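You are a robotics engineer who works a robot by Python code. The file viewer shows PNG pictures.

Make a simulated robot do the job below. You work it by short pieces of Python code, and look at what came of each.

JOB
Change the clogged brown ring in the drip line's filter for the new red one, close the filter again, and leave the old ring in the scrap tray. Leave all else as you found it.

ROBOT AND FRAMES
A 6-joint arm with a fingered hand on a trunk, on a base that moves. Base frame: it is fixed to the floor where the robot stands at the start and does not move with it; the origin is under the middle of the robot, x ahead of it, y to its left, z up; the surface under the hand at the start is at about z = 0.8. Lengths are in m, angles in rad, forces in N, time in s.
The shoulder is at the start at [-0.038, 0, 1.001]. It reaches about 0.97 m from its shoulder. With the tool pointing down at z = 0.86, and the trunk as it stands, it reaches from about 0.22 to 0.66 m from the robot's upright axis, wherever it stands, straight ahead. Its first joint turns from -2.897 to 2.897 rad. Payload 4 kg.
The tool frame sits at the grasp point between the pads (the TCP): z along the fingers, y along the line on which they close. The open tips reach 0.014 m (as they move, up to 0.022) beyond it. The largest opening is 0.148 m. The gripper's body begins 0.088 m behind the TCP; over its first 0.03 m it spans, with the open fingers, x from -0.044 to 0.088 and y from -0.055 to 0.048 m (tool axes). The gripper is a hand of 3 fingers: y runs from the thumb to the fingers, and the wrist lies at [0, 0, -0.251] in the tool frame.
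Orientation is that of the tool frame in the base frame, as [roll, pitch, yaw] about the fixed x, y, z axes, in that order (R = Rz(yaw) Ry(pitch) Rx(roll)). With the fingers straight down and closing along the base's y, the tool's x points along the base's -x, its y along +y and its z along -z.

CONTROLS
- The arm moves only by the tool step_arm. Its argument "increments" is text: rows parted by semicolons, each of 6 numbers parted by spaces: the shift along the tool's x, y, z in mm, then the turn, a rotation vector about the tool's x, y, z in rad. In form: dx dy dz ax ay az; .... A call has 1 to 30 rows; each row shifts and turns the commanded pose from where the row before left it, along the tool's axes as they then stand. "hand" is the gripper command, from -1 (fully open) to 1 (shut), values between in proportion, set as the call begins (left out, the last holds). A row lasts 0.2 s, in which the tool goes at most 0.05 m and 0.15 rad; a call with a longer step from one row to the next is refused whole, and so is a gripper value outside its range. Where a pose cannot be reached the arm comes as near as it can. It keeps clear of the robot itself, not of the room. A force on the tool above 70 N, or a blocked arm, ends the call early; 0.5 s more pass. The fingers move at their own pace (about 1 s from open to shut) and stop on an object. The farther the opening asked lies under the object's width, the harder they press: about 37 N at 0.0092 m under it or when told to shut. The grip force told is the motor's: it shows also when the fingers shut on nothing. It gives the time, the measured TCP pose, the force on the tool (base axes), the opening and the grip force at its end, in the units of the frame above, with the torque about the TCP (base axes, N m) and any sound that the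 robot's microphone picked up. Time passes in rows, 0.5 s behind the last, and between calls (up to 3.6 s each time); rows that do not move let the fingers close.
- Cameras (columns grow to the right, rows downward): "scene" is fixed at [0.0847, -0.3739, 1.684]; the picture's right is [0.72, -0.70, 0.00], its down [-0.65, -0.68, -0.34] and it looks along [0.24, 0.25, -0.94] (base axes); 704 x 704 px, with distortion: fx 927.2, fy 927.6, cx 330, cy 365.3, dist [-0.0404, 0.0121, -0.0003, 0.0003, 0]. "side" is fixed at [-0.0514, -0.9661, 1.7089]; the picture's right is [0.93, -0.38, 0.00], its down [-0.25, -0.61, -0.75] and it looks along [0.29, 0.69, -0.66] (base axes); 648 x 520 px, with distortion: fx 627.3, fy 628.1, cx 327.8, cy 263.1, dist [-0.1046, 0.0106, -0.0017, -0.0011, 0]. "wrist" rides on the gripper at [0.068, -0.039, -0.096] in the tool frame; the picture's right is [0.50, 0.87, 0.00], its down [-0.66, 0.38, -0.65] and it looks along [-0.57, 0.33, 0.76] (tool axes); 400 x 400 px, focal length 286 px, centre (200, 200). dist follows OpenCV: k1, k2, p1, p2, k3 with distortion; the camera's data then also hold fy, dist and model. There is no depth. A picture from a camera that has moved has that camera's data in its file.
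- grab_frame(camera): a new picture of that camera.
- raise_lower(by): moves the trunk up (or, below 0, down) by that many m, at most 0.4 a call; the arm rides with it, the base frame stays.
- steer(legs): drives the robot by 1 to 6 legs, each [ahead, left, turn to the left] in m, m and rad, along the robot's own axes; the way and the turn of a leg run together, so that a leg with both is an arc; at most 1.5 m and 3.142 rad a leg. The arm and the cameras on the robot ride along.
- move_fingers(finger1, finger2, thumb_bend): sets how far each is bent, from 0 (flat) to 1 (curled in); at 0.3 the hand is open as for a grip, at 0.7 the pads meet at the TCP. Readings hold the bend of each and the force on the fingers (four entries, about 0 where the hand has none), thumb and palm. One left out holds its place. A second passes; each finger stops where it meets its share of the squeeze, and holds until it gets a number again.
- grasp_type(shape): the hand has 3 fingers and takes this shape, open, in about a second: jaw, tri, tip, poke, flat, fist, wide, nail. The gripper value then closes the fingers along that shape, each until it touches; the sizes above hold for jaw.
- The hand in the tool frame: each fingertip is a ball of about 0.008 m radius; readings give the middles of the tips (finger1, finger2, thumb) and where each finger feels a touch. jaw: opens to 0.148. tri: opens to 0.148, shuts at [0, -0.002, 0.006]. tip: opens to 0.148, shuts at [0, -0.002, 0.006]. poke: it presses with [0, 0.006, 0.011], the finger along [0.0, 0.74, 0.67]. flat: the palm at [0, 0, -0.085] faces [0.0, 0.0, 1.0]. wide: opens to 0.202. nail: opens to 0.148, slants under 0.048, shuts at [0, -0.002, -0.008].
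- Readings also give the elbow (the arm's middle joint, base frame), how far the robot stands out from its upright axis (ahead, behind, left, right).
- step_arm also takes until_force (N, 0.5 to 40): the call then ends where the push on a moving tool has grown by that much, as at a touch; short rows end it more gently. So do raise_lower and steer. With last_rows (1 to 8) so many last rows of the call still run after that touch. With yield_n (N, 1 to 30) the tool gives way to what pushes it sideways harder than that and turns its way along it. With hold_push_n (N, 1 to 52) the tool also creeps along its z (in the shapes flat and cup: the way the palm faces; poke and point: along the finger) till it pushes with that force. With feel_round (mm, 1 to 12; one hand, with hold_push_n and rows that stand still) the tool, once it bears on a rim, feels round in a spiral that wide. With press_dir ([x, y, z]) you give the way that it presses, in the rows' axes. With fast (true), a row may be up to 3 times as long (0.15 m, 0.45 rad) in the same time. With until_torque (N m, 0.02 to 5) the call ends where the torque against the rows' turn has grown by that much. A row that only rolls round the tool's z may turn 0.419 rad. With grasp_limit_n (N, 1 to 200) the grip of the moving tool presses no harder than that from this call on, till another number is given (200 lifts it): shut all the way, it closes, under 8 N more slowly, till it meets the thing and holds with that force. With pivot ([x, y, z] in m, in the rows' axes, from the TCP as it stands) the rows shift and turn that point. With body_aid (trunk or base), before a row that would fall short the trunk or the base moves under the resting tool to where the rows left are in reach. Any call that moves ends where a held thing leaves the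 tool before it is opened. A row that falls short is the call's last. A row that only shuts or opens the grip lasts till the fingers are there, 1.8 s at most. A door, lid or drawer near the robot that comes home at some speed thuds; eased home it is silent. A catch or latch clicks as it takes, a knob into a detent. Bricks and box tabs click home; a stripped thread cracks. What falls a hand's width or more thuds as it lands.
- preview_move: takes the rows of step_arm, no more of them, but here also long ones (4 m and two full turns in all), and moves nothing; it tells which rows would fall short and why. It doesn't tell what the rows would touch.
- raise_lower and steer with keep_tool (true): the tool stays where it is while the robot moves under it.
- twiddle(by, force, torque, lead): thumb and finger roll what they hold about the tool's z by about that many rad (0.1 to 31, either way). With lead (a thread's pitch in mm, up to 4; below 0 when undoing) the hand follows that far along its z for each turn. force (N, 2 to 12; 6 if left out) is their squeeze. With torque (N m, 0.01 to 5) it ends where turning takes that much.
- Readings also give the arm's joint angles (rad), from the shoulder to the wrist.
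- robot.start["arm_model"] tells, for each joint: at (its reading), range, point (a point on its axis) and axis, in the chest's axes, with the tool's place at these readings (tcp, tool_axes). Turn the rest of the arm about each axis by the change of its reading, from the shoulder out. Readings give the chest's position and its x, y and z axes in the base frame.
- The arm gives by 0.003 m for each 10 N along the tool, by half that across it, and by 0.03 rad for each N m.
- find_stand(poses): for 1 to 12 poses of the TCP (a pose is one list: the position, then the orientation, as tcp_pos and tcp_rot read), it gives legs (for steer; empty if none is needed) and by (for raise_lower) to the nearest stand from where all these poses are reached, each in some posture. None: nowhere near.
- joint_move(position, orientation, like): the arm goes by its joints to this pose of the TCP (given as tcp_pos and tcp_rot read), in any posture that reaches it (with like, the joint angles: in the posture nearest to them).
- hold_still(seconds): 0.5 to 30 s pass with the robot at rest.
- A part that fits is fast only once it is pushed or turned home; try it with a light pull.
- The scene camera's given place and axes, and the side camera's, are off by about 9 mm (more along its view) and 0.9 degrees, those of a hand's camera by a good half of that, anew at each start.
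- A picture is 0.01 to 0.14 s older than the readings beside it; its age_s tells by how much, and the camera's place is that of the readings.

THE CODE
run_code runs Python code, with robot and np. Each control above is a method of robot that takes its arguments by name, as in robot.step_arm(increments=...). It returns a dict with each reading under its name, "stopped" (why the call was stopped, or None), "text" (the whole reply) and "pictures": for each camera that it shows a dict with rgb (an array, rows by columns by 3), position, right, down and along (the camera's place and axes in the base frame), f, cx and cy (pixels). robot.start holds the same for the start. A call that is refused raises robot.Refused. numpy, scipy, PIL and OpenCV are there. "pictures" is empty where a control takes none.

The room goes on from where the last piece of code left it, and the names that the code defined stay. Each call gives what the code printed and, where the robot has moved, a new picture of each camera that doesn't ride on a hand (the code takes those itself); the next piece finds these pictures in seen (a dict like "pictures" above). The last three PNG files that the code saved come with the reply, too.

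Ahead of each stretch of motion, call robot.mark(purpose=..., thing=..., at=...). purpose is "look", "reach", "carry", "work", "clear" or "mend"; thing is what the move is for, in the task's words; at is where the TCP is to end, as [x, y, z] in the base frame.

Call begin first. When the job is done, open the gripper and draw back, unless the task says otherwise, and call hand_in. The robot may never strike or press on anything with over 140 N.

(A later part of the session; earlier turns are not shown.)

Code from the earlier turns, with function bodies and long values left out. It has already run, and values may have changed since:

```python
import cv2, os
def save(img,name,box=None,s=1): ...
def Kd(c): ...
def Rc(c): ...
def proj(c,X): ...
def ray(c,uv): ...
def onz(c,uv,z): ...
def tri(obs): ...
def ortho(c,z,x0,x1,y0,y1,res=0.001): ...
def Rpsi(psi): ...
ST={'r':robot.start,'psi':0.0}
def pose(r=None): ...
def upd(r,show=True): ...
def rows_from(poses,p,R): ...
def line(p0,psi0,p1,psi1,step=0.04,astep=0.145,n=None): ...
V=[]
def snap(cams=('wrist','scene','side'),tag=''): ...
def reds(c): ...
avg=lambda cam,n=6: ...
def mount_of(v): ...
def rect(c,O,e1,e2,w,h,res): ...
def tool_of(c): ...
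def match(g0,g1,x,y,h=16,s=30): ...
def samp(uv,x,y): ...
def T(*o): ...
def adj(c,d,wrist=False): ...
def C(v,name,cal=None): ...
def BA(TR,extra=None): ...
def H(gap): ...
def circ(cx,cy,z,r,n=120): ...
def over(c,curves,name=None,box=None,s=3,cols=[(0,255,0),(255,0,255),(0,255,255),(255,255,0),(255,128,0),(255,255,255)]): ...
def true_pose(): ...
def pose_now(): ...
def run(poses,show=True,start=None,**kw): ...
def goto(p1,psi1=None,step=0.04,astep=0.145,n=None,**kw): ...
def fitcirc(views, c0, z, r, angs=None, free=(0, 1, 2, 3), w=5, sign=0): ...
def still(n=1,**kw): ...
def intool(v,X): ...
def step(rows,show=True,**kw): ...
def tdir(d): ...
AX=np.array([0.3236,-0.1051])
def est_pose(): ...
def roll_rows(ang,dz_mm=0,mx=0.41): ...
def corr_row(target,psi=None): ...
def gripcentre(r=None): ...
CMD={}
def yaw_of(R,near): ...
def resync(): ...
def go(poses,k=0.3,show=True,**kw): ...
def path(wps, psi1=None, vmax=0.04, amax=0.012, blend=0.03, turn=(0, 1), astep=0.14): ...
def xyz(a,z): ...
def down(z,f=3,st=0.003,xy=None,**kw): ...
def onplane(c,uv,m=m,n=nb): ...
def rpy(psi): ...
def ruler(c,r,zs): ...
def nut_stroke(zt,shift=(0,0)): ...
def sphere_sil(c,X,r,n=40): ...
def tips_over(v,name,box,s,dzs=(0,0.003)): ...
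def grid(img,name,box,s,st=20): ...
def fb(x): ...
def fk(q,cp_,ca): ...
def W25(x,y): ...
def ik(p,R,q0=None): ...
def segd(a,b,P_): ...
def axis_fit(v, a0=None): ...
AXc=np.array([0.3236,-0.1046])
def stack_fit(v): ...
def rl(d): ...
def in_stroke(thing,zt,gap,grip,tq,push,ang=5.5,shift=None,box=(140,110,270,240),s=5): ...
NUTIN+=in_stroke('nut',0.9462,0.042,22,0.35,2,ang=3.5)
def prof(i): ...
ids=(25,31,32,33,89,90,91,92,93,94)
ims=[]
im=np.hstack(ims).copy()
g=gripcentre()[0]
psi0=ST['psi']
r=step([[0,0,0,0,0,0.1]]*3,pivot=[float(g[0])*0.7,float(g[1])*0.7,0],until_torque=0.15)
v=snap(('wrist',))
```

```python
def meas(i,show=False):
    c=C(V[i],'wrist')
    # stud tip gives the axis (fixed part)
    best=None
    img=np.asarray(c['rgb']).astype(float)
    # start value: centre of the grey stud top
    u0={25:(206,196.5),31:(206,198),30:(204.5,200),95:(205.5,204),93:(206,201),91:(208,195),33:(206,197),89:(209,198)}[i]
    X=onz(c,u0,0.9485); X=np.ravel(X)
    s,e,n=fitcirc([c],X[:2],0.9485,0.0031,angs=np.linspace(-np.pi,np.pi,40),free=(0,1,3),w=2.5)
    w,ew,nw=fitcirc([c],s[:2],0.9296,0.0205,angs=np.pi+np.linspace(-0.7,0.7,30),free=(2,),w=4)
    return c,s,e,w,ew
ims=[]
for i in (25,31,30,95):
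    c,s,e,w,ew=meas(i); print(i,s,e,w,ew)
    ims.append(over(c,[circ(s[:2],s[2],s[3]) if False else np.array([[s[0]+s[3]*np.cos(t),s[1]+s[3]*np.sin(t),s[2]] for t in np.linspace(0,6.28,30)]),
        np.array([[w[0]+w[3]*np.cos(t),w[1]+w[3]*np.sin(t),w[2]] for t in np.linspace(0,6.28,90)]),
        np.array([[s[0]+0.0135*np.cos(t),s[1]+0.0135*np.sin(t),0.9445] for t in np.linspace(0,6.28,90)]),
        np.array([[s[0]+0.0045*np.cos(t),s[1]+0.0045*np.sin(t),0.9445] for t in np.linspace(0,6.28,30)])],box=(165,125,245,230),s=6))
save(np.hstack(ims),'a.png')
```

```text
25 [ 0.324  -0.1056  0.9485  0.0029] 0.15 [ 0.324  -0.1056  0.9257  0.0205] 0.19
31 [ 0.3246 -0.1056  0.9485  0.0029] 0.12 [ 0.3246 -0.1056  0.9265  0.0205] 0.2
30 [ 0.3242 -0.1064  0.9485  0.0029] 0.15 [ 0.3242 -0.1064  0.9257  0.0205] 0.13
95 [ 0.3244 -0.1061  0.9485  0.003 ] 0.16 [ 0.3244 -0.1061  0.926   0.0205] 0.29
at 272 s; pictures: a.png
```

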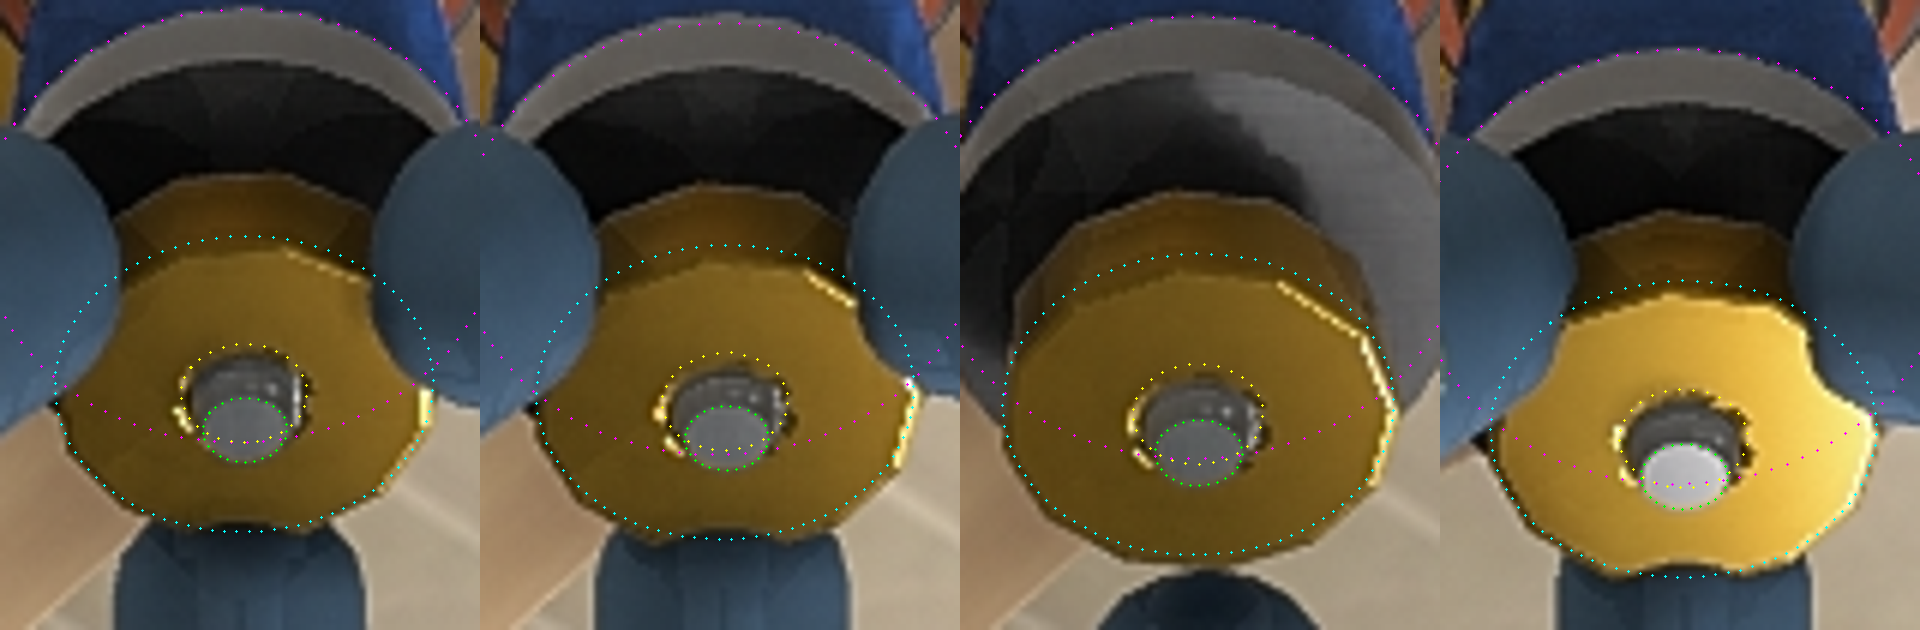

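```python
zt=0.9463
p=est_pose()[0]; sh=(AXc-p[:2])*1000*0.6; d=tdir([sh[0],sh[1],0])
robot.mark(purpose='reach',thing='nut',at=xyz(AX,zt))
step([[0]*6,[d[0],d[1],0,0,0,0]]+roll_rows(-0.4-ST['psi'],dz_mm=(zt-p[2])*1000),hand=H(0.042),show=False)
print('after wind',est_pose()[0],'from',p,'psi',ST['psi'])
robot.mark(purpose='work',thing='nut',at=xyz(AX,zt-0.0005))
step([[0]*6],hand=1,grasp_limit_n=22,show=False); g=gripcentre()[0]; print(g,ST['r']['grasp_force'],ST['r'].get('touch'),ST['r']['wrist_torque'])
v=snap(('wrist',)); psi0=ST['psi']
r=step(roll_rows(-3.7,dz_mm=-0.8,mx=0.2),pivot=[float(g[0])*0.7,float(g[1])*0.7,0],until_torque=0.25)
print(r['text']); print('turned',psi0-ST['psi']); NUTIN+=0.3+psi0-ST['psi']
v=snap(('wrist',))
save(np.hstack([over(V[-2]['wrist'],[],box=(140,110,270,240),s=5),over(v['wrist'],[],box=(140,110,270,240),s=5)]),'a.png')
```

```text
after wind [ 0.3219 -0.1044  0.9464] from [ 0.3241 -0.1063  0.9438] psi -0.3945926535897933
[-0.0022 -0.0012] 12.3 [[0.0095, 0.0055, 0.0071], [-0.0132, 0.0082, 0.0058], [-0.0031, -0.0143, 0.0061]] [0.04, 0.01, -0.01]
view 96
t 279.8 p [ 0.3232 -0.1043  0.946 ] psi -1.361 z-axis [-0.0017 -0.0045 -1.    ] F [-1.1, 0.9, -0.6] T [0.02, 0.03, 0.29] gap 0.023 grip 21.5 q7 -0.03 stopped stopped in row 6: the torque grew by the amount asked; the commanded pose is now the measured one
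    finger forces: [22.4, 24.2, 0.0, 0.0, 19.7, 0.0]
    fingertips: [[0.0147, 0.0033, 0.0052], [-0.014, 0.0146, 0.0051], [0.0006, -0.0177, 0.0047]]
    touch: [[0.0114, 0.0034, 0.0051], [-0.0107, 0.01, 0.0048], [0.0001, -0.0126, 0.005]]
    joints allow a turn about the tool's z of: [2.967, -2.967]
    stopped in row 6: the torque grew by the amount asked; the commanded pose is now the measured one
    cam-pose [ 0.3225 -0.1024  0.9449] z [-0.0014 -0.0044 -1.    ]
time_s: 279.8
tcp_pos: [0.3232, -0.1043, 0.946]
tcp_rot: [-3.139, 0.004, 1.781]
wrist_force: [-1.1, 0.9, -0.6]
wrist_torque: [0.02, 0.03, 0.29]
finger_gap: 0.023
grasp_force: 21.5
shape: jaw
bend: [0.67, 0.65, 0.63]
finger forces: [22.4, 24.2, 0.0, 0.0, 19.7, 0.0]
fingertips: [[0.0147, 0.0033, 0.0052], [-0.014, 0.0146, 0.0051], [0.0006, -0.0177, 0.0047]]
touch: [[0.0114, 0.0034, 0.0051], [-0.0107, 0.01, 0.0048], [0.0001, -0.0126, 0.005]]
joint angles: [-0.14, 0.14, 0.0, 2.367, -0.045, 0.51, -0.03]
elbow: [0.1267, -0.1331, 1.4803]
joints allow a turn about the tool's z of: [2.967, -2.967]
trunk travel left (down, up): [-0.277, 0.039]
robot x, y, heading: [0.0112, -0.1469, 0.001]
stands out: [0.363, 0.276, 0.347, 0.26]
chest position: [-0.0402, -0.1481, 1.1337]
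chest axes: [[0.9916, 0.0017, -0.1293], [-0.0017, 1.0, -0.0001], [0.1293, 0.0004, 0.9916]]
stopped in row 6: the torque grew by the amount asked; the commanded pose is now the measured one
turned 0.962
view 97
at 280 s; pictures: scene, side, a.png
```

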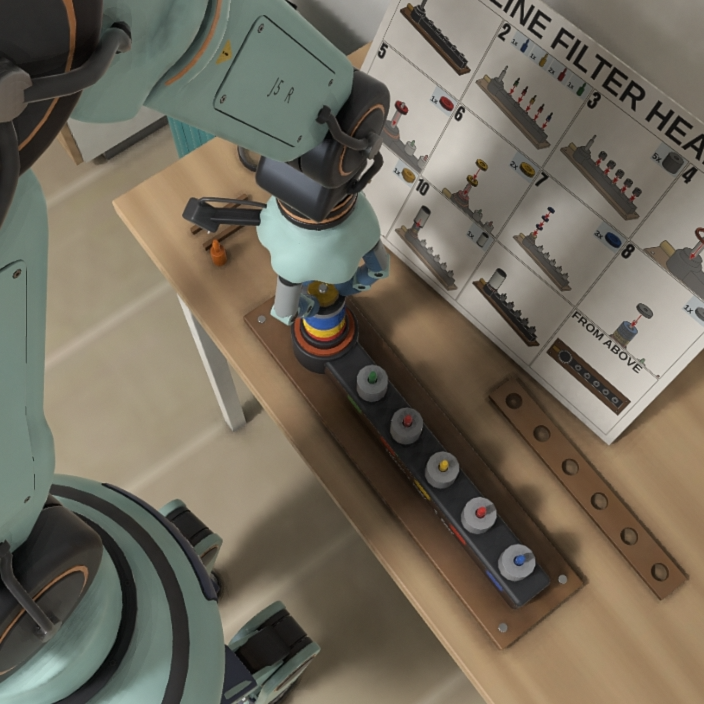

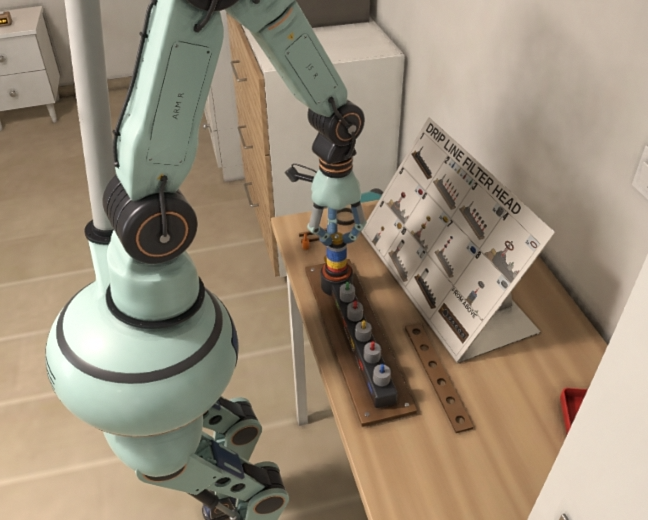

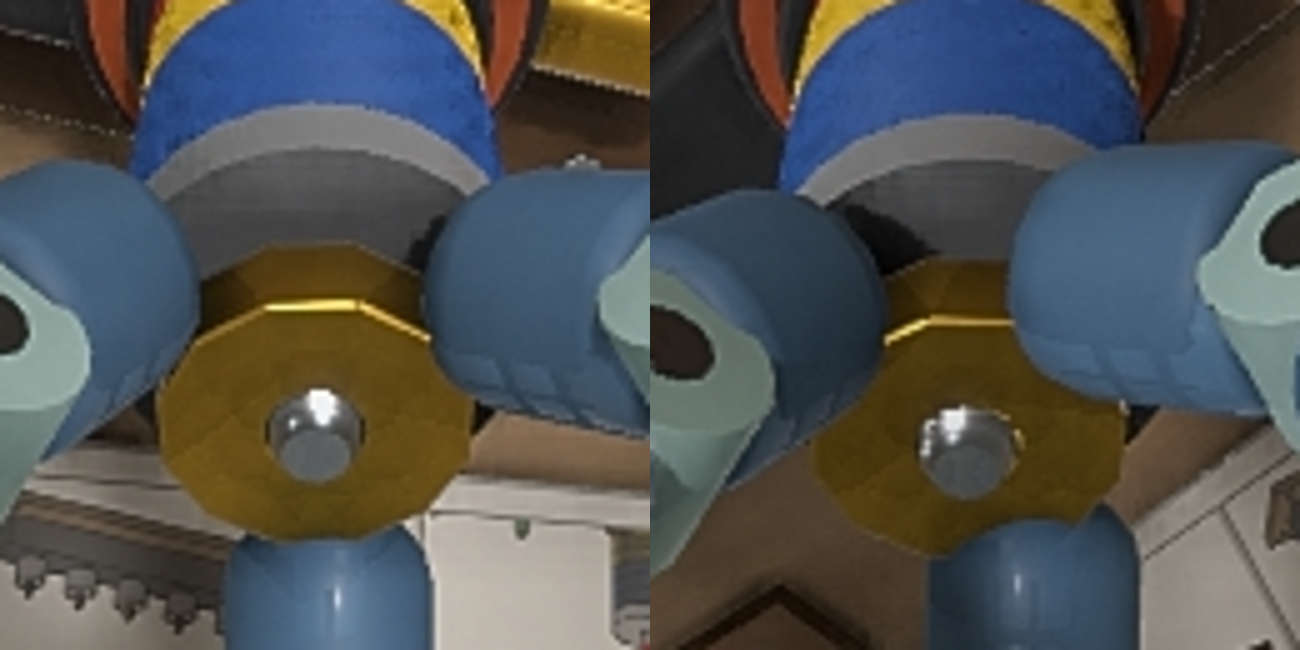

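```python
resync()
robot.mark(purpose='clear',thing='nut',at=xyz(CMD['p'][:2],0.985))
p0=CMD['p'].copy()
P=path([xyz(p0[:2],0.995),xyz((0.440,0.113),0.975),xyz((0.440,0.113),0.932)],psi1=0.1,vmax=0.035,amax=0.009,blend=[0.022,0.03],turn=(0.15,1))
print(len(P)); print(np.array([p for p,R in P]))
P=[(p0,CMD['R'])]*2+P
print(robot.preview_move(increments='; '.join(rows_from(P,CMD['p'],CMD['R'])))['text'])
```

```text
13
[[ 0.3228 -0.1034  0.9536]
 [ 0.3228 -0.1034  0.9699]
 [ 0.327  -0.0957  0.9913]
 [ 0.3419 -0.0681  0.9917]
 [ 0.357  -0.0403  0.9892]
 [ 0.372  -0.0125  0.9866]
 [ 0.3871  0.0153  0.984 ]
 [ 0.4022  0.0431  0.9815]
 [ 0.4172  0.0709  0.9789]
 [ 0.4321  0.0984  0.9743]
 [ 0.4393  0.1118  0.9564]
 [ 0.44    0.113   0.9402]
 [ 0.44    0.113   0.932 ]]
every row is in reach
fingertips at the last pose, as now bent (base frame): [[0.428, 0.113, 0.927], [0.455, 0.127, 0.927], [0.444, 0.094, 0.927]]
at 280 s; pictures: scene, side
```

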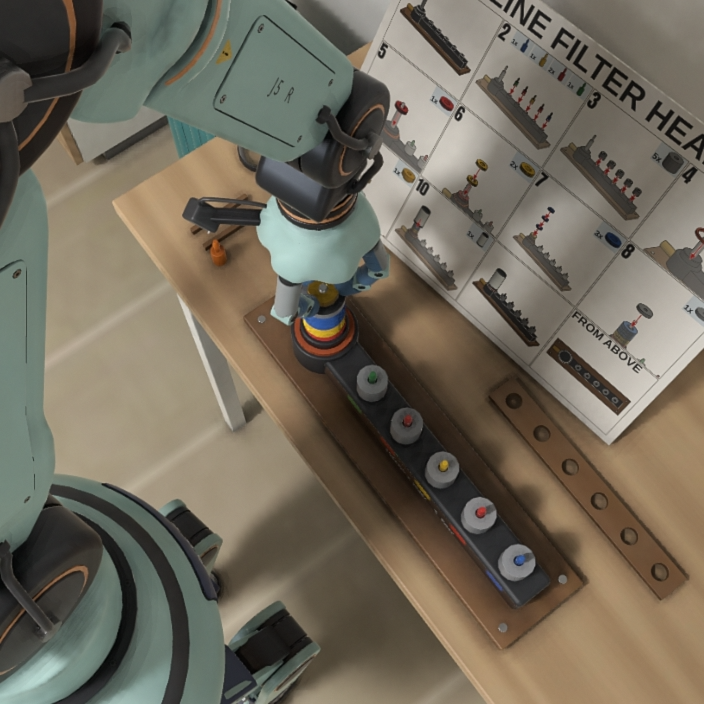

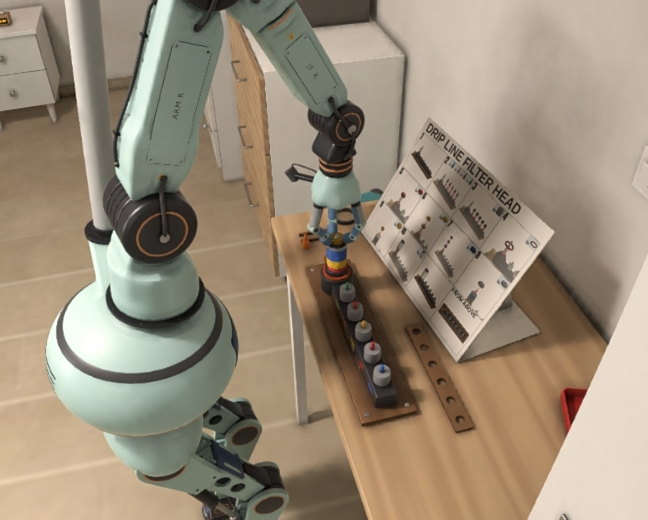

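```python
robot.mark(purpose='clear',thing='nut',at=list(p0))
go([(p0,CMD['R'])],hand=H(0.05),show=False)
robot.mark(purpose='reach',thing='filter bowl',at=[0.440,0.113,0.932])
P=path([xyz(p0[:2],0.995),xyz((0.440,0.113),0.975),xyz((0.440,0.113),0.932)],psi1=0.1,vmax=0.035,amax=0.009,blend=[0.022,0.03],turn=(0.15,1))
r=go(P,hand=H(0.085))
v=snap(); c=C(v,'wrist')
x,e,n=fitcirc([c],(0.440,0.113),0.900,0.0276,angs=np.linspace(-np.pi,np.pi,60),free=(0,1,3),w=6); print(x,e,n)
cc=lambda x,z=None,r=None:np.array([[x[0]+(r or x[3])*np.cos(t),x[1]+(r or x[3])*np.sin(t),x[2] if z is None else z] for t in np.linspace(0,6.28,90)])
over(c,[cc(x),cc(x,0.8)],'a.png',s=2.5)
save(v['scene'],'b.png',box=(240,230,420,410),s=5)
```

```text
t 284.1 p [0.4423 0.1117 0.9316] psi 0.091 z-axis [-0.0001  0.0006 -1.    ] F [1.0, 0.6, 0.6] T [0.03, 0.0, -0.03] gap 0.085 grip 0.1 q7 -1.066 stopped None
    finger forces: [0.1, 0.0, 0.0, 0.1, 0.0, 0.1]
    fingertips: [[0.0442, 0.0255, 0.0059], [-0.0433, 0.0248, 0.0067], [0.0001, -0.0499, 0.0053]]
    joints allow a turn about the tool's z of: [4.014, -1.92]
    est [0.442  0.1118 0.9317] z [ 0.0003  0.001  -1.    ] aim [0.44  0.113 0.932]
view 98
[0.4403 0.1107 0.9    0.026 ] 0.36 40
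at 284 s; pictures: scene, side, a.png, b.png
```

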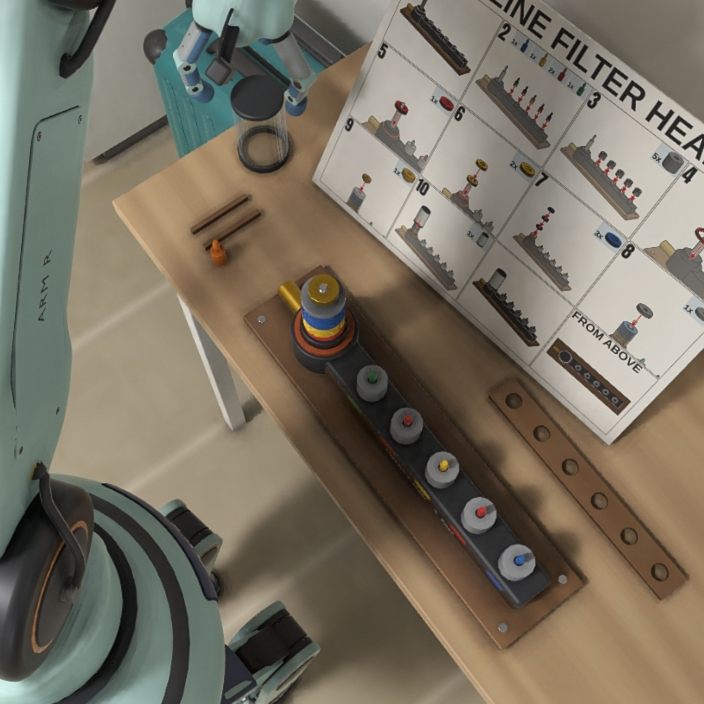

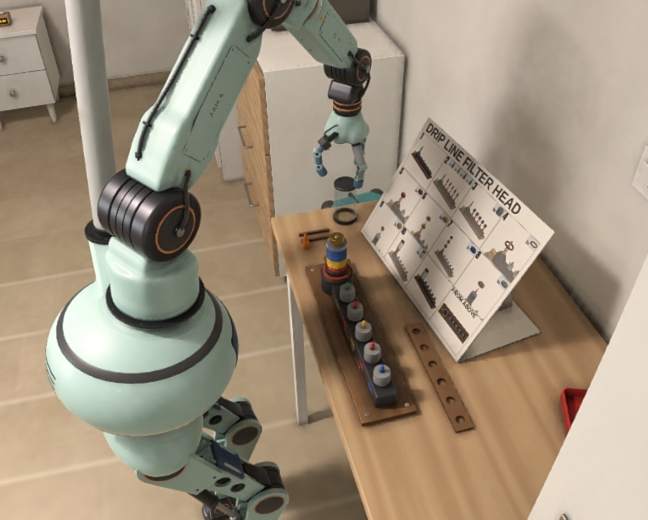

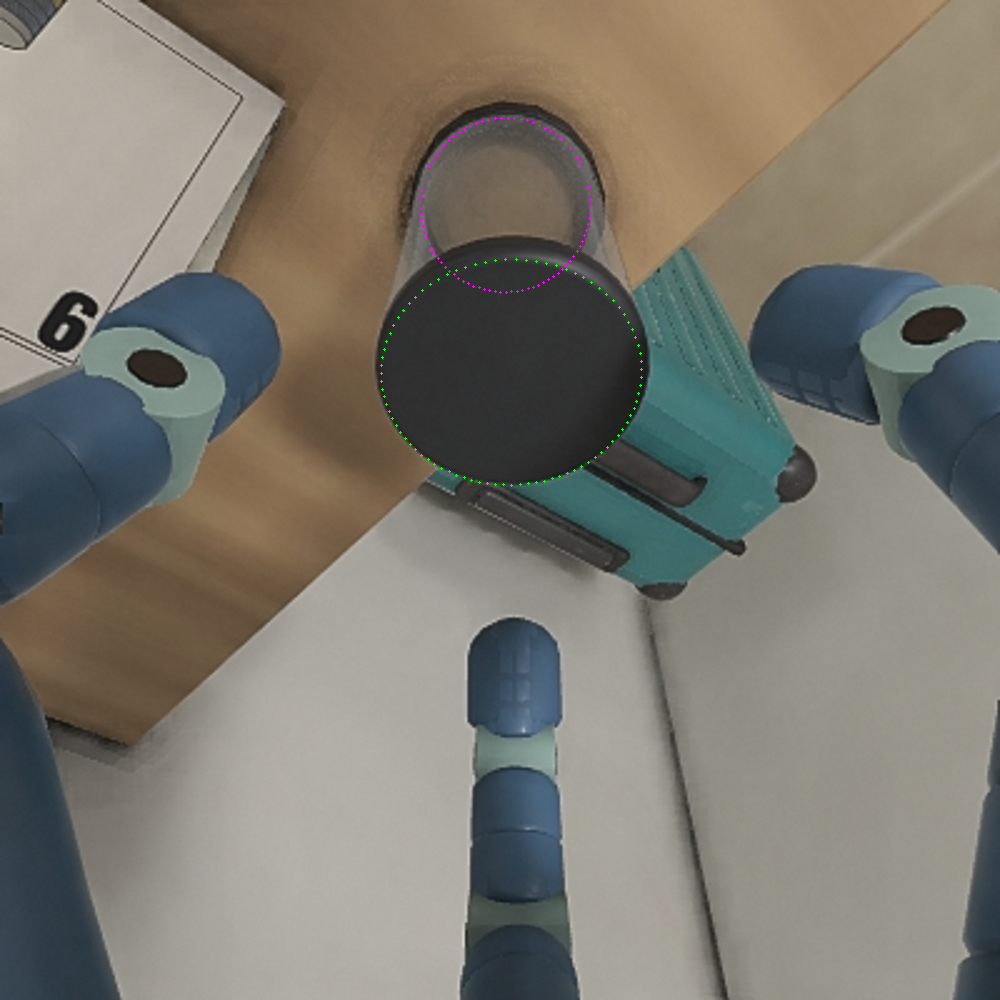

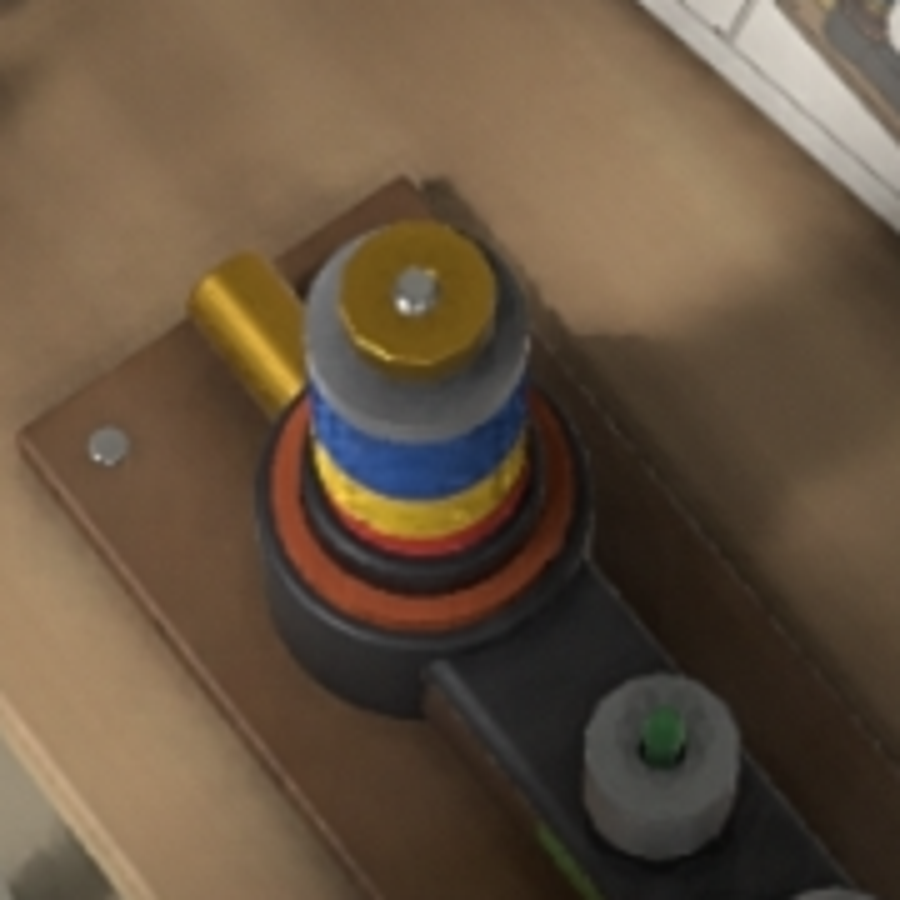

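```python
v=V[-1]; cw,cs=C(v,'wrist'),C(v,'scene')
xa,e,n=fitcirc([cw],(0.4403,0.1107),0.897,0.0272,angs=np.linspace(-1.7,1.7,50),free=(0,1,3),w=4); print('wrist cap',xa,e,n)
xb,e,n=fitcirc([cw],(0.4403,0.1107),0.800,0.0285,angs=np.pi+np.linspace(-1.4,1.4,50),free=(0,1,3),w=4); print('wrist rim',xb,e,n)
xs,e,n=fitcirc([cs],(0.4403,0.1107),0.897,0.0272,angs=np.linspace(-1.7,1.7,50),free=(0,1,3),w=4); print('scene cap',xs,e,n)
xr,e,n=fitcirc([cs],(0.4403,0.1107),0.800,0.0285,angs=np.pi+np.linspace(-1.4,1.4,50),free=(0,1,3),w=4); print('scene rim',xr,e,n)
a=over(cw,[cc(xa),cc(xb)],box=(140,30,280,210),s=5); b=over(cs,[cc(xs),cc(xr)],box=(215,60,308,180),s=7.5)
save(np.hstack([a,b[:900]]),'a.png')
print(true_pose()[0],pose()[0],CMD['p'])
for i in range(2,24): print(i,V[i]['r']['tcp_pos'],round(V[i]['psi'],2),V[i]['r']['finger_gap'],V[i]['r']['grasp_force'],V[i]['r']['wrist_force'],[k for k in V[i] if k in('wrist','scene','side')])
```

```text
wrist cap [0.4404 0.1111 0.897  0.0277] 0.1 49
wrist rim [0.4383 0.1103 0.8    0.0283] 0.26 48
scene cap [0.4407 0.1113 0.897  0.0302] 0.32 45
scene rim [0.4394 0.1136 0.8    0.0288] 0.14 46
[0.4417 0.1119 0.9318] [0.4423 0.1117 0.9316] [0.4406 0.1126 0.9319]
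2 [0.323, -0.1106, 1.034] -2.25 0.1478 0.0 [0.1, -0.2, -1.5] ['wrist', 'scene', 'side']
3 [0.3231, -0.1061, 0.9895] -4.65 0.0847 0.0 [0.4, 0.7, 0.0] ['wrist', 'scene', 'side']
4 [0.3243, -0.1055, 0.942] -4.7 0.0743 0.1 [-0.7, 0.1, -0.1] ['wrist']
5 [0.3256, -0.1063, 0.9416] -4.7 0.0474 25.1 [1.6, -0.5, -0.7] ['wrist']
6 [0.3255, -0.1059, 0.9418] -4.11 0.0476 25.2 [-0.9, 0.3, -0.6] ['wrist']
7 [0.3225, -0.1042, 0.9432] -2.0 0.0473 25.5 [-3.9, -2.5, 0.0] ['wrist']
8 [0.3226, -0.1048, 0.9435] -1.68 0.0472 25.0 [1.0, -4.1, 0.6] ['wrist']
9 [0.3239, -0.1068, 0.9448] 0.88 0.0471 24.9 [3.4, -0.3, -4.0] ['wrist']
10 [0.3242, -0.1049, 0.9422] -4.68 0.0502 20.2 [0.5, -0.1, 0.7] ['wrist']
11 [0.3238, -0.105, 0.9429] -1.87 0.0496 20.4 [2.8, 1.9, -2.5] ['wrist']
12 [0.3218, -0.1062, 0.9434] 0.88 0.0495 20.1 [0.7, -0.2, -6.1] ['wrist']
13 [0.3219, -0.1061, 0.9434] 0.87 0.0495 19.7 [-0.5, 0.0, -3.4] ['wrist']
14 [0.3234, -0.1069, 0.9485] -4.67 0.0498 19.8 [3.0, -1.6, -0.2] ['wrist']
15 [0.3237, -0.1056, 0.9512] -1.87 0.0495 20.4 [0.6, 0.2, -3.4] ['wrist']
16 [0.3234, -0.1049, 0.9513] 0.88 0.049 19.4 [-0.2, -0.1, -2.9] ['wrist']
17 [0.3234, -0.1049, 0.9513] 0.88 0.049 19.4 [-0.2, -0.1, -2.9] ['wrist', 'scene', 'side']
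18 [0.3236, -0.1045, 0.9513] -4.67 0.0477 20.1 [1.5, -2.3, 0.5] ['wrist']
19 [0.3227, -0.1053, 0.9534] -1.87 0.0473 19.8 [-1.4, -0.4, -1.8] ['wrist']
20 [0.3229, -0.1045, 0.9661] -1.87 0.0473 19.9 [0.6, 0.0, -1.1] ['wrist']
21 [0.4402, 0.1124, 1.0307] -0.96 0.0476 19.6 [-0.1, 0.2, -1.1] ['wrist', 'scene', 'side']
22 [0.4408, 0.112, 0.8863] -0.96 0.048 20.4 [0.2, 0.1, 0.9] ['wrist', 'scene', 'side']
23 [0.4381, 0.1155, 0.9444] -1.2 0.0746 0.0 [0.3, -0.8, 0.4] ['wrist', 'scene', 'side']
at 284 s; pictures: a.png
```

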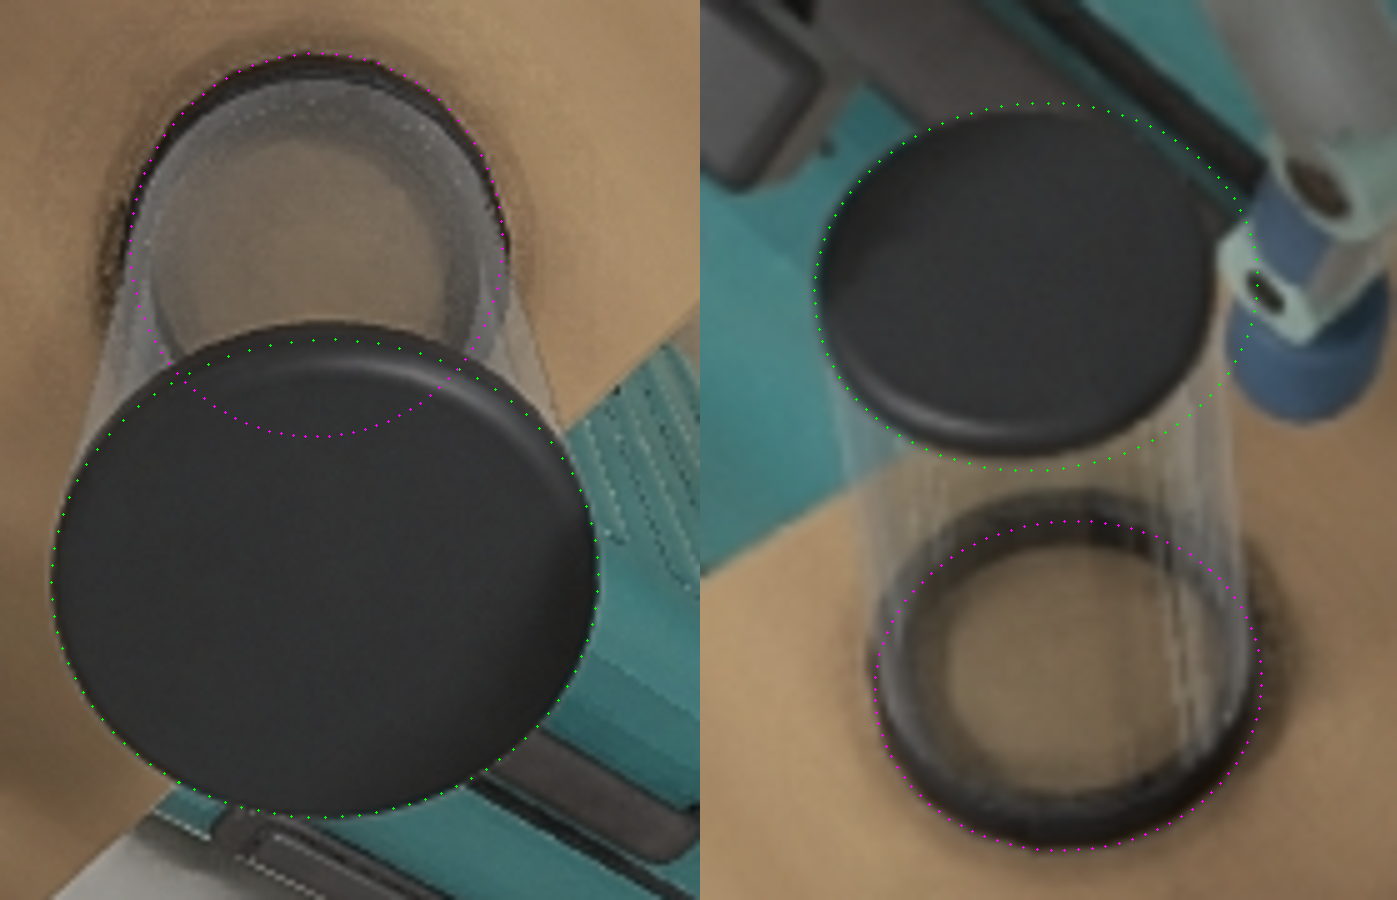

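```python
tgt=xyz((0.4395,0.1114),0.8867)
robot.mark(purpose='reach',thing='filter bowl',at=list(tgt))
go(path([tgt],vmax=0.014,amax=0.006),hand=H(0.072))
print(est_pose()[0])
still(1,hand=1,grasp_limit_n=20); print(gripcentre())
v=snap(); cw=C(v,'wrist')
xa,e,n=fitcirc([cw],tgt[:2],0.897,0.0277,angs=np.linspace(-1.7,1.7,50),free=(0,1,3),w=4); print('wrist cap',xa,e,n)
xb,e,n=fitcirc([cw],tgt[:2],0.800,0.0283,angs=np.pi+np.linspace(-1.4,1.4,50),free=(0,1,3),w=4); print('wrist rim',xb,e,n)
save(np.hstack([over(cw,[cc(xa),cc(xb)],s=2),over(V[22]['wrist'],[],s=2)]),'a.png')
```

```text
t 285.5 p [0.4407 0.1106 0.8883] psi 0.089 z-axis [ 0.0001 -0.0006 -1.    ] F [0.4, -0.2, -0.4] T [0.0, 0.02, 0.01] gap 0.0705 grip 0.0 q7 -1.056 stopped None
    finger forces: [0.1, 0.1, 0.0, 0.0, 0.0, 0.1]
    fingertips: [[0.038, 0.0217, 0.0065], [-0.0381, 0.0228, 0.0066], [0.0004, -0.0433, 0.0064]]
    joints allow a turn about the tool's z of: [4.014, -1.92]
    est [0.4405 0.1116 0.888 ] z [ 0.001   0.0001 -1.    ] aim [0.4395 0.1114 0.8867]
[0.4405 0.1116 0.888 ]
t 286.8 p [0.4407 0.1106 0.8882] psi 0.089 z-axis [ 0.0001 -0.0006 -1.    ] F [0.2, 0.5, -0.1] T [0.02, 0.0, 0.0] gap 0.0465 grip 19.9 q7 -1.056 stopped None
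    mean force: [0.02, 0.11, -0.02]
    finger forces: [14.2, 14.4, 0.0, 0.1, 14.8, 0.1]
    fingertips: [[0.0289, 0.0159, 0.0056], [-0.0264, 0.0155, 0.0058], [-0.0001, -0.0301, 0.0065]]
    touch: [[0.0249, 0.0135, 0.0063], [-0.0233, 0.0121, 0.0062], [0.0, -0.0259, 0.0063]]
    joints allow a turn about the tool's z of: [4.014, -1.92]
    true [0.4404 0.1126 0.8877] z [ 0.0024  0.0009 -1.    ]
(array([0.0014, 0.0011]), np.float64(0.031229933333333335))
view 99
wrist cap [0.4435 0.116  0.897  0.0284] 0.15 50
wrist rim [0.4404 0.1135 0.8    0.029 ] 0.21 48
at 287 s; pictures: scene, side, a.png
```

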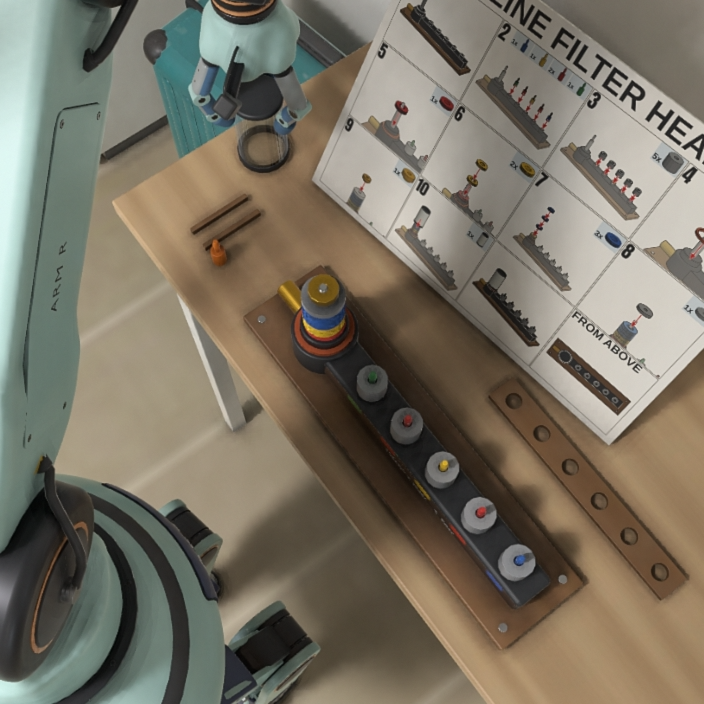

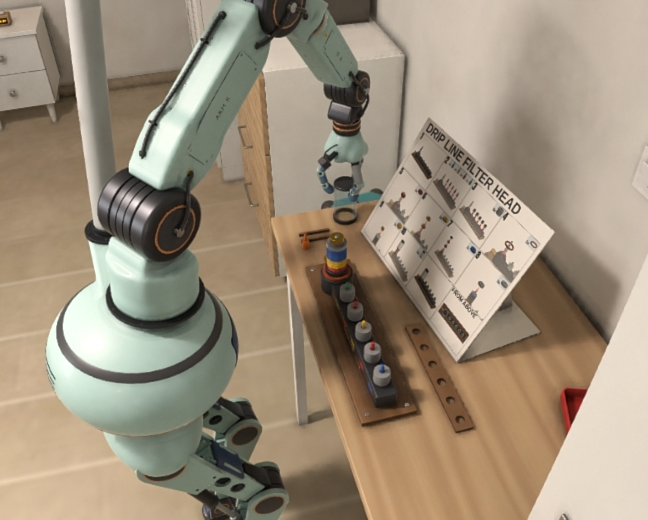

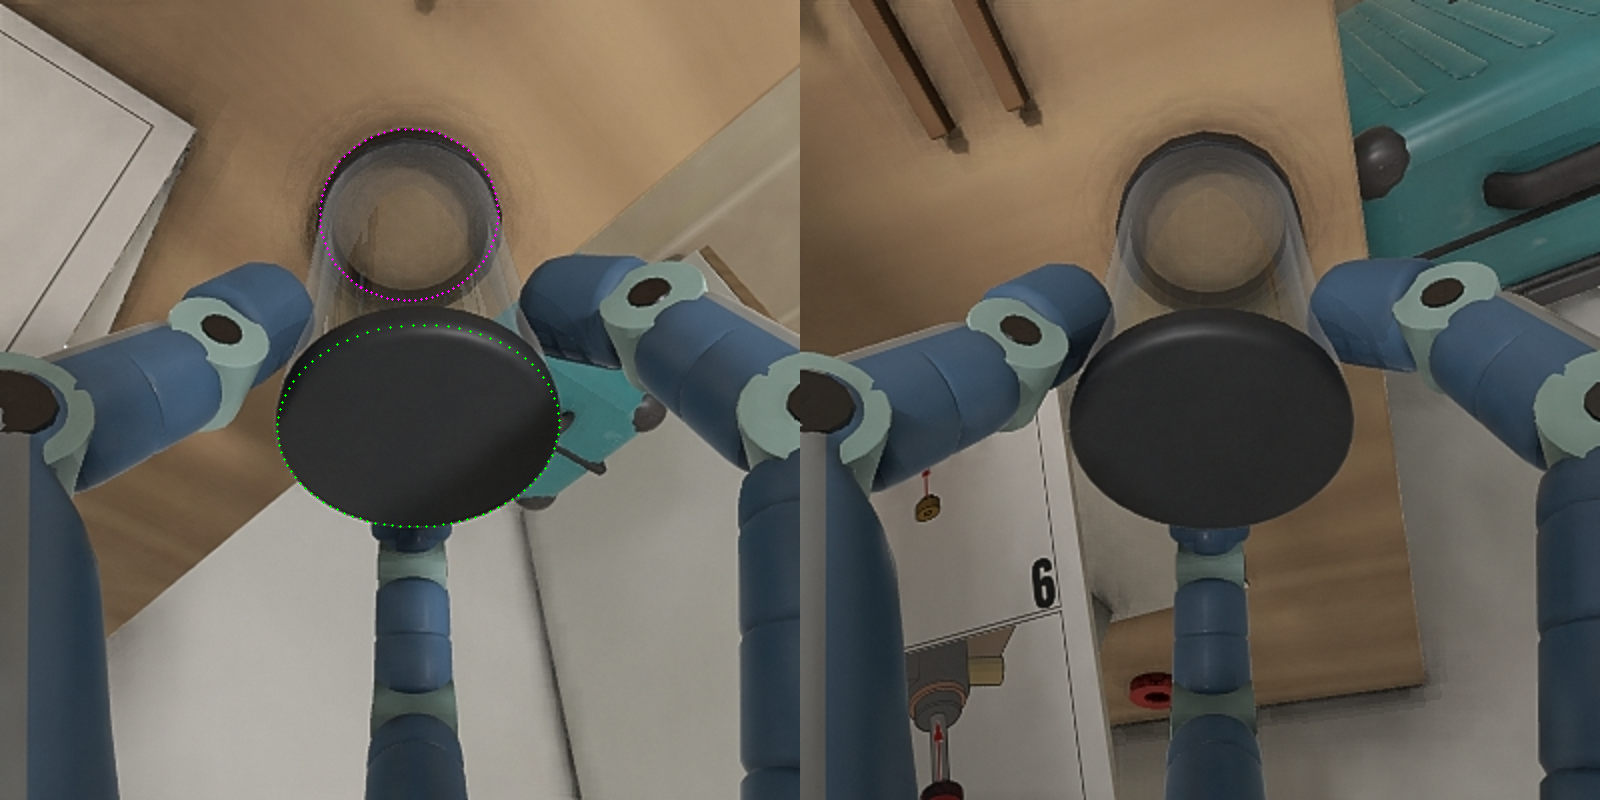

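```python
resync(); p0=CMD['p'].copy()
robot.mark(purpose='carry',thing='filter bowl',at=xyz(AXc,1.047))
P=path([xyz(p0[:2],0.985),xyz((0.365,-0.028),1.074),xyz(AXc,1.076),xyz(AXc,1.047)],psi1=1.40,vmax=0.03,amax=0.007,blend=[0.06,0.04,0.022],turn=(0.1,0.95))
print(len(P)); print(np.array([p for p,R in P]))
print(robot.preview_move(increments='; '.join(rows_from(P,CMD['p'],CMD['R'])))['text'])
r=go(P)
v=snap(); cw=C(v,'wrist'); cs=C(v,'scene'); cd=C(v,'side')
p=est_pose()[0]
xb,e,n=fitcirc([cw],p[:2],p[2]-0.088,0.0283,angs=np.pi+np.linspace(-1.4,1.4,50),free=(0,1,3),w=4); print('wrist rim',xb,e,n)
over(cw,[cc(xb),cc([*AXc,0.9296,0.0205]),cc([*AXc,0.8545,0.0283])],'a.png',box=(100,0,320,280),s=4)
save(np.hstack([over(cs,[cc(xb)],box=(240,170,420,400),s=4),over(cd,[cc(xb)],box=(290,170,380,285),s=8)]),'b.png')
```

```text
16
[[ 0.4406  0.1116  0.8948]
 [ 0.4406  0.1116  0.9086]
 [ 0.4405  0.1115  0.9293]
 [ 0.4386  0.1079  0.9565]
 [ 0.4326  0.0968  0.983 ]
 [ 0.4229  0.0789  1.0043]
 [ 0.4109  0.0569  1.0199]
 [ 0.3987  0.0342  1.0343]
 [ 0.3864  0.0116  1.0488]
 [ 0.3739 -0.0115  1.0623]
 [ 0.3606 -0.0362  1.0713]
 [ 0.3466 -0.062   1.0749]
 [ 0.3335 -0.0862  1.0755]
 [ 0.325  -0.1019  1.0672]
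 [ 0.3236 -0.1046  1.0539]
 [ 0.3236 -0.1046  1.047 ]]
every row is in reach
fingertips at the last pose, as now bent (base frame): [[0.304, -0.131, 1.04], [0.313, -0.076, 1.04], [0.355, -0.111, 1.04]]
t 290.4 p [ 0.3239 -0.1046  1.0443] psi 1.399 z-axis [ 0.0016 -0.0003 -1.    ] F [0.7, -0.3, -0.2] T [-0.01, -0.02, -0.01] gap 0.0472 grip 20.0 q7 -2.817 stopped None
    finger forces: [18.9, 18.4, 0.0, 0.0, 19.6, 0.0]
    fingertips: [[0.0289, 0.0159, 0.0056], [-0.0264, 0.0155, 0.0058], [-0.0001, -0.0301, 0.0065]]
    touch: [[0.0241, 0.0145, 0.0057], [-0.0229, 0.0129, 0.006], [0.0, -0.0261, 0.0057]]
    joints allow a turn about the tool's z of: [5.76, -0.175]
    est [ 0.3241 -0.1042  1.0455] z [ 0.0016  0.001  -1.    ] aim [ 0.3236 -0.1046  1.047 ]
view 100
wrist rim [ 0.3232 -0.1021  0.9575  0.0298] 0.21 47
at 290 s; pictures: scene, side, a.png, b.png
```

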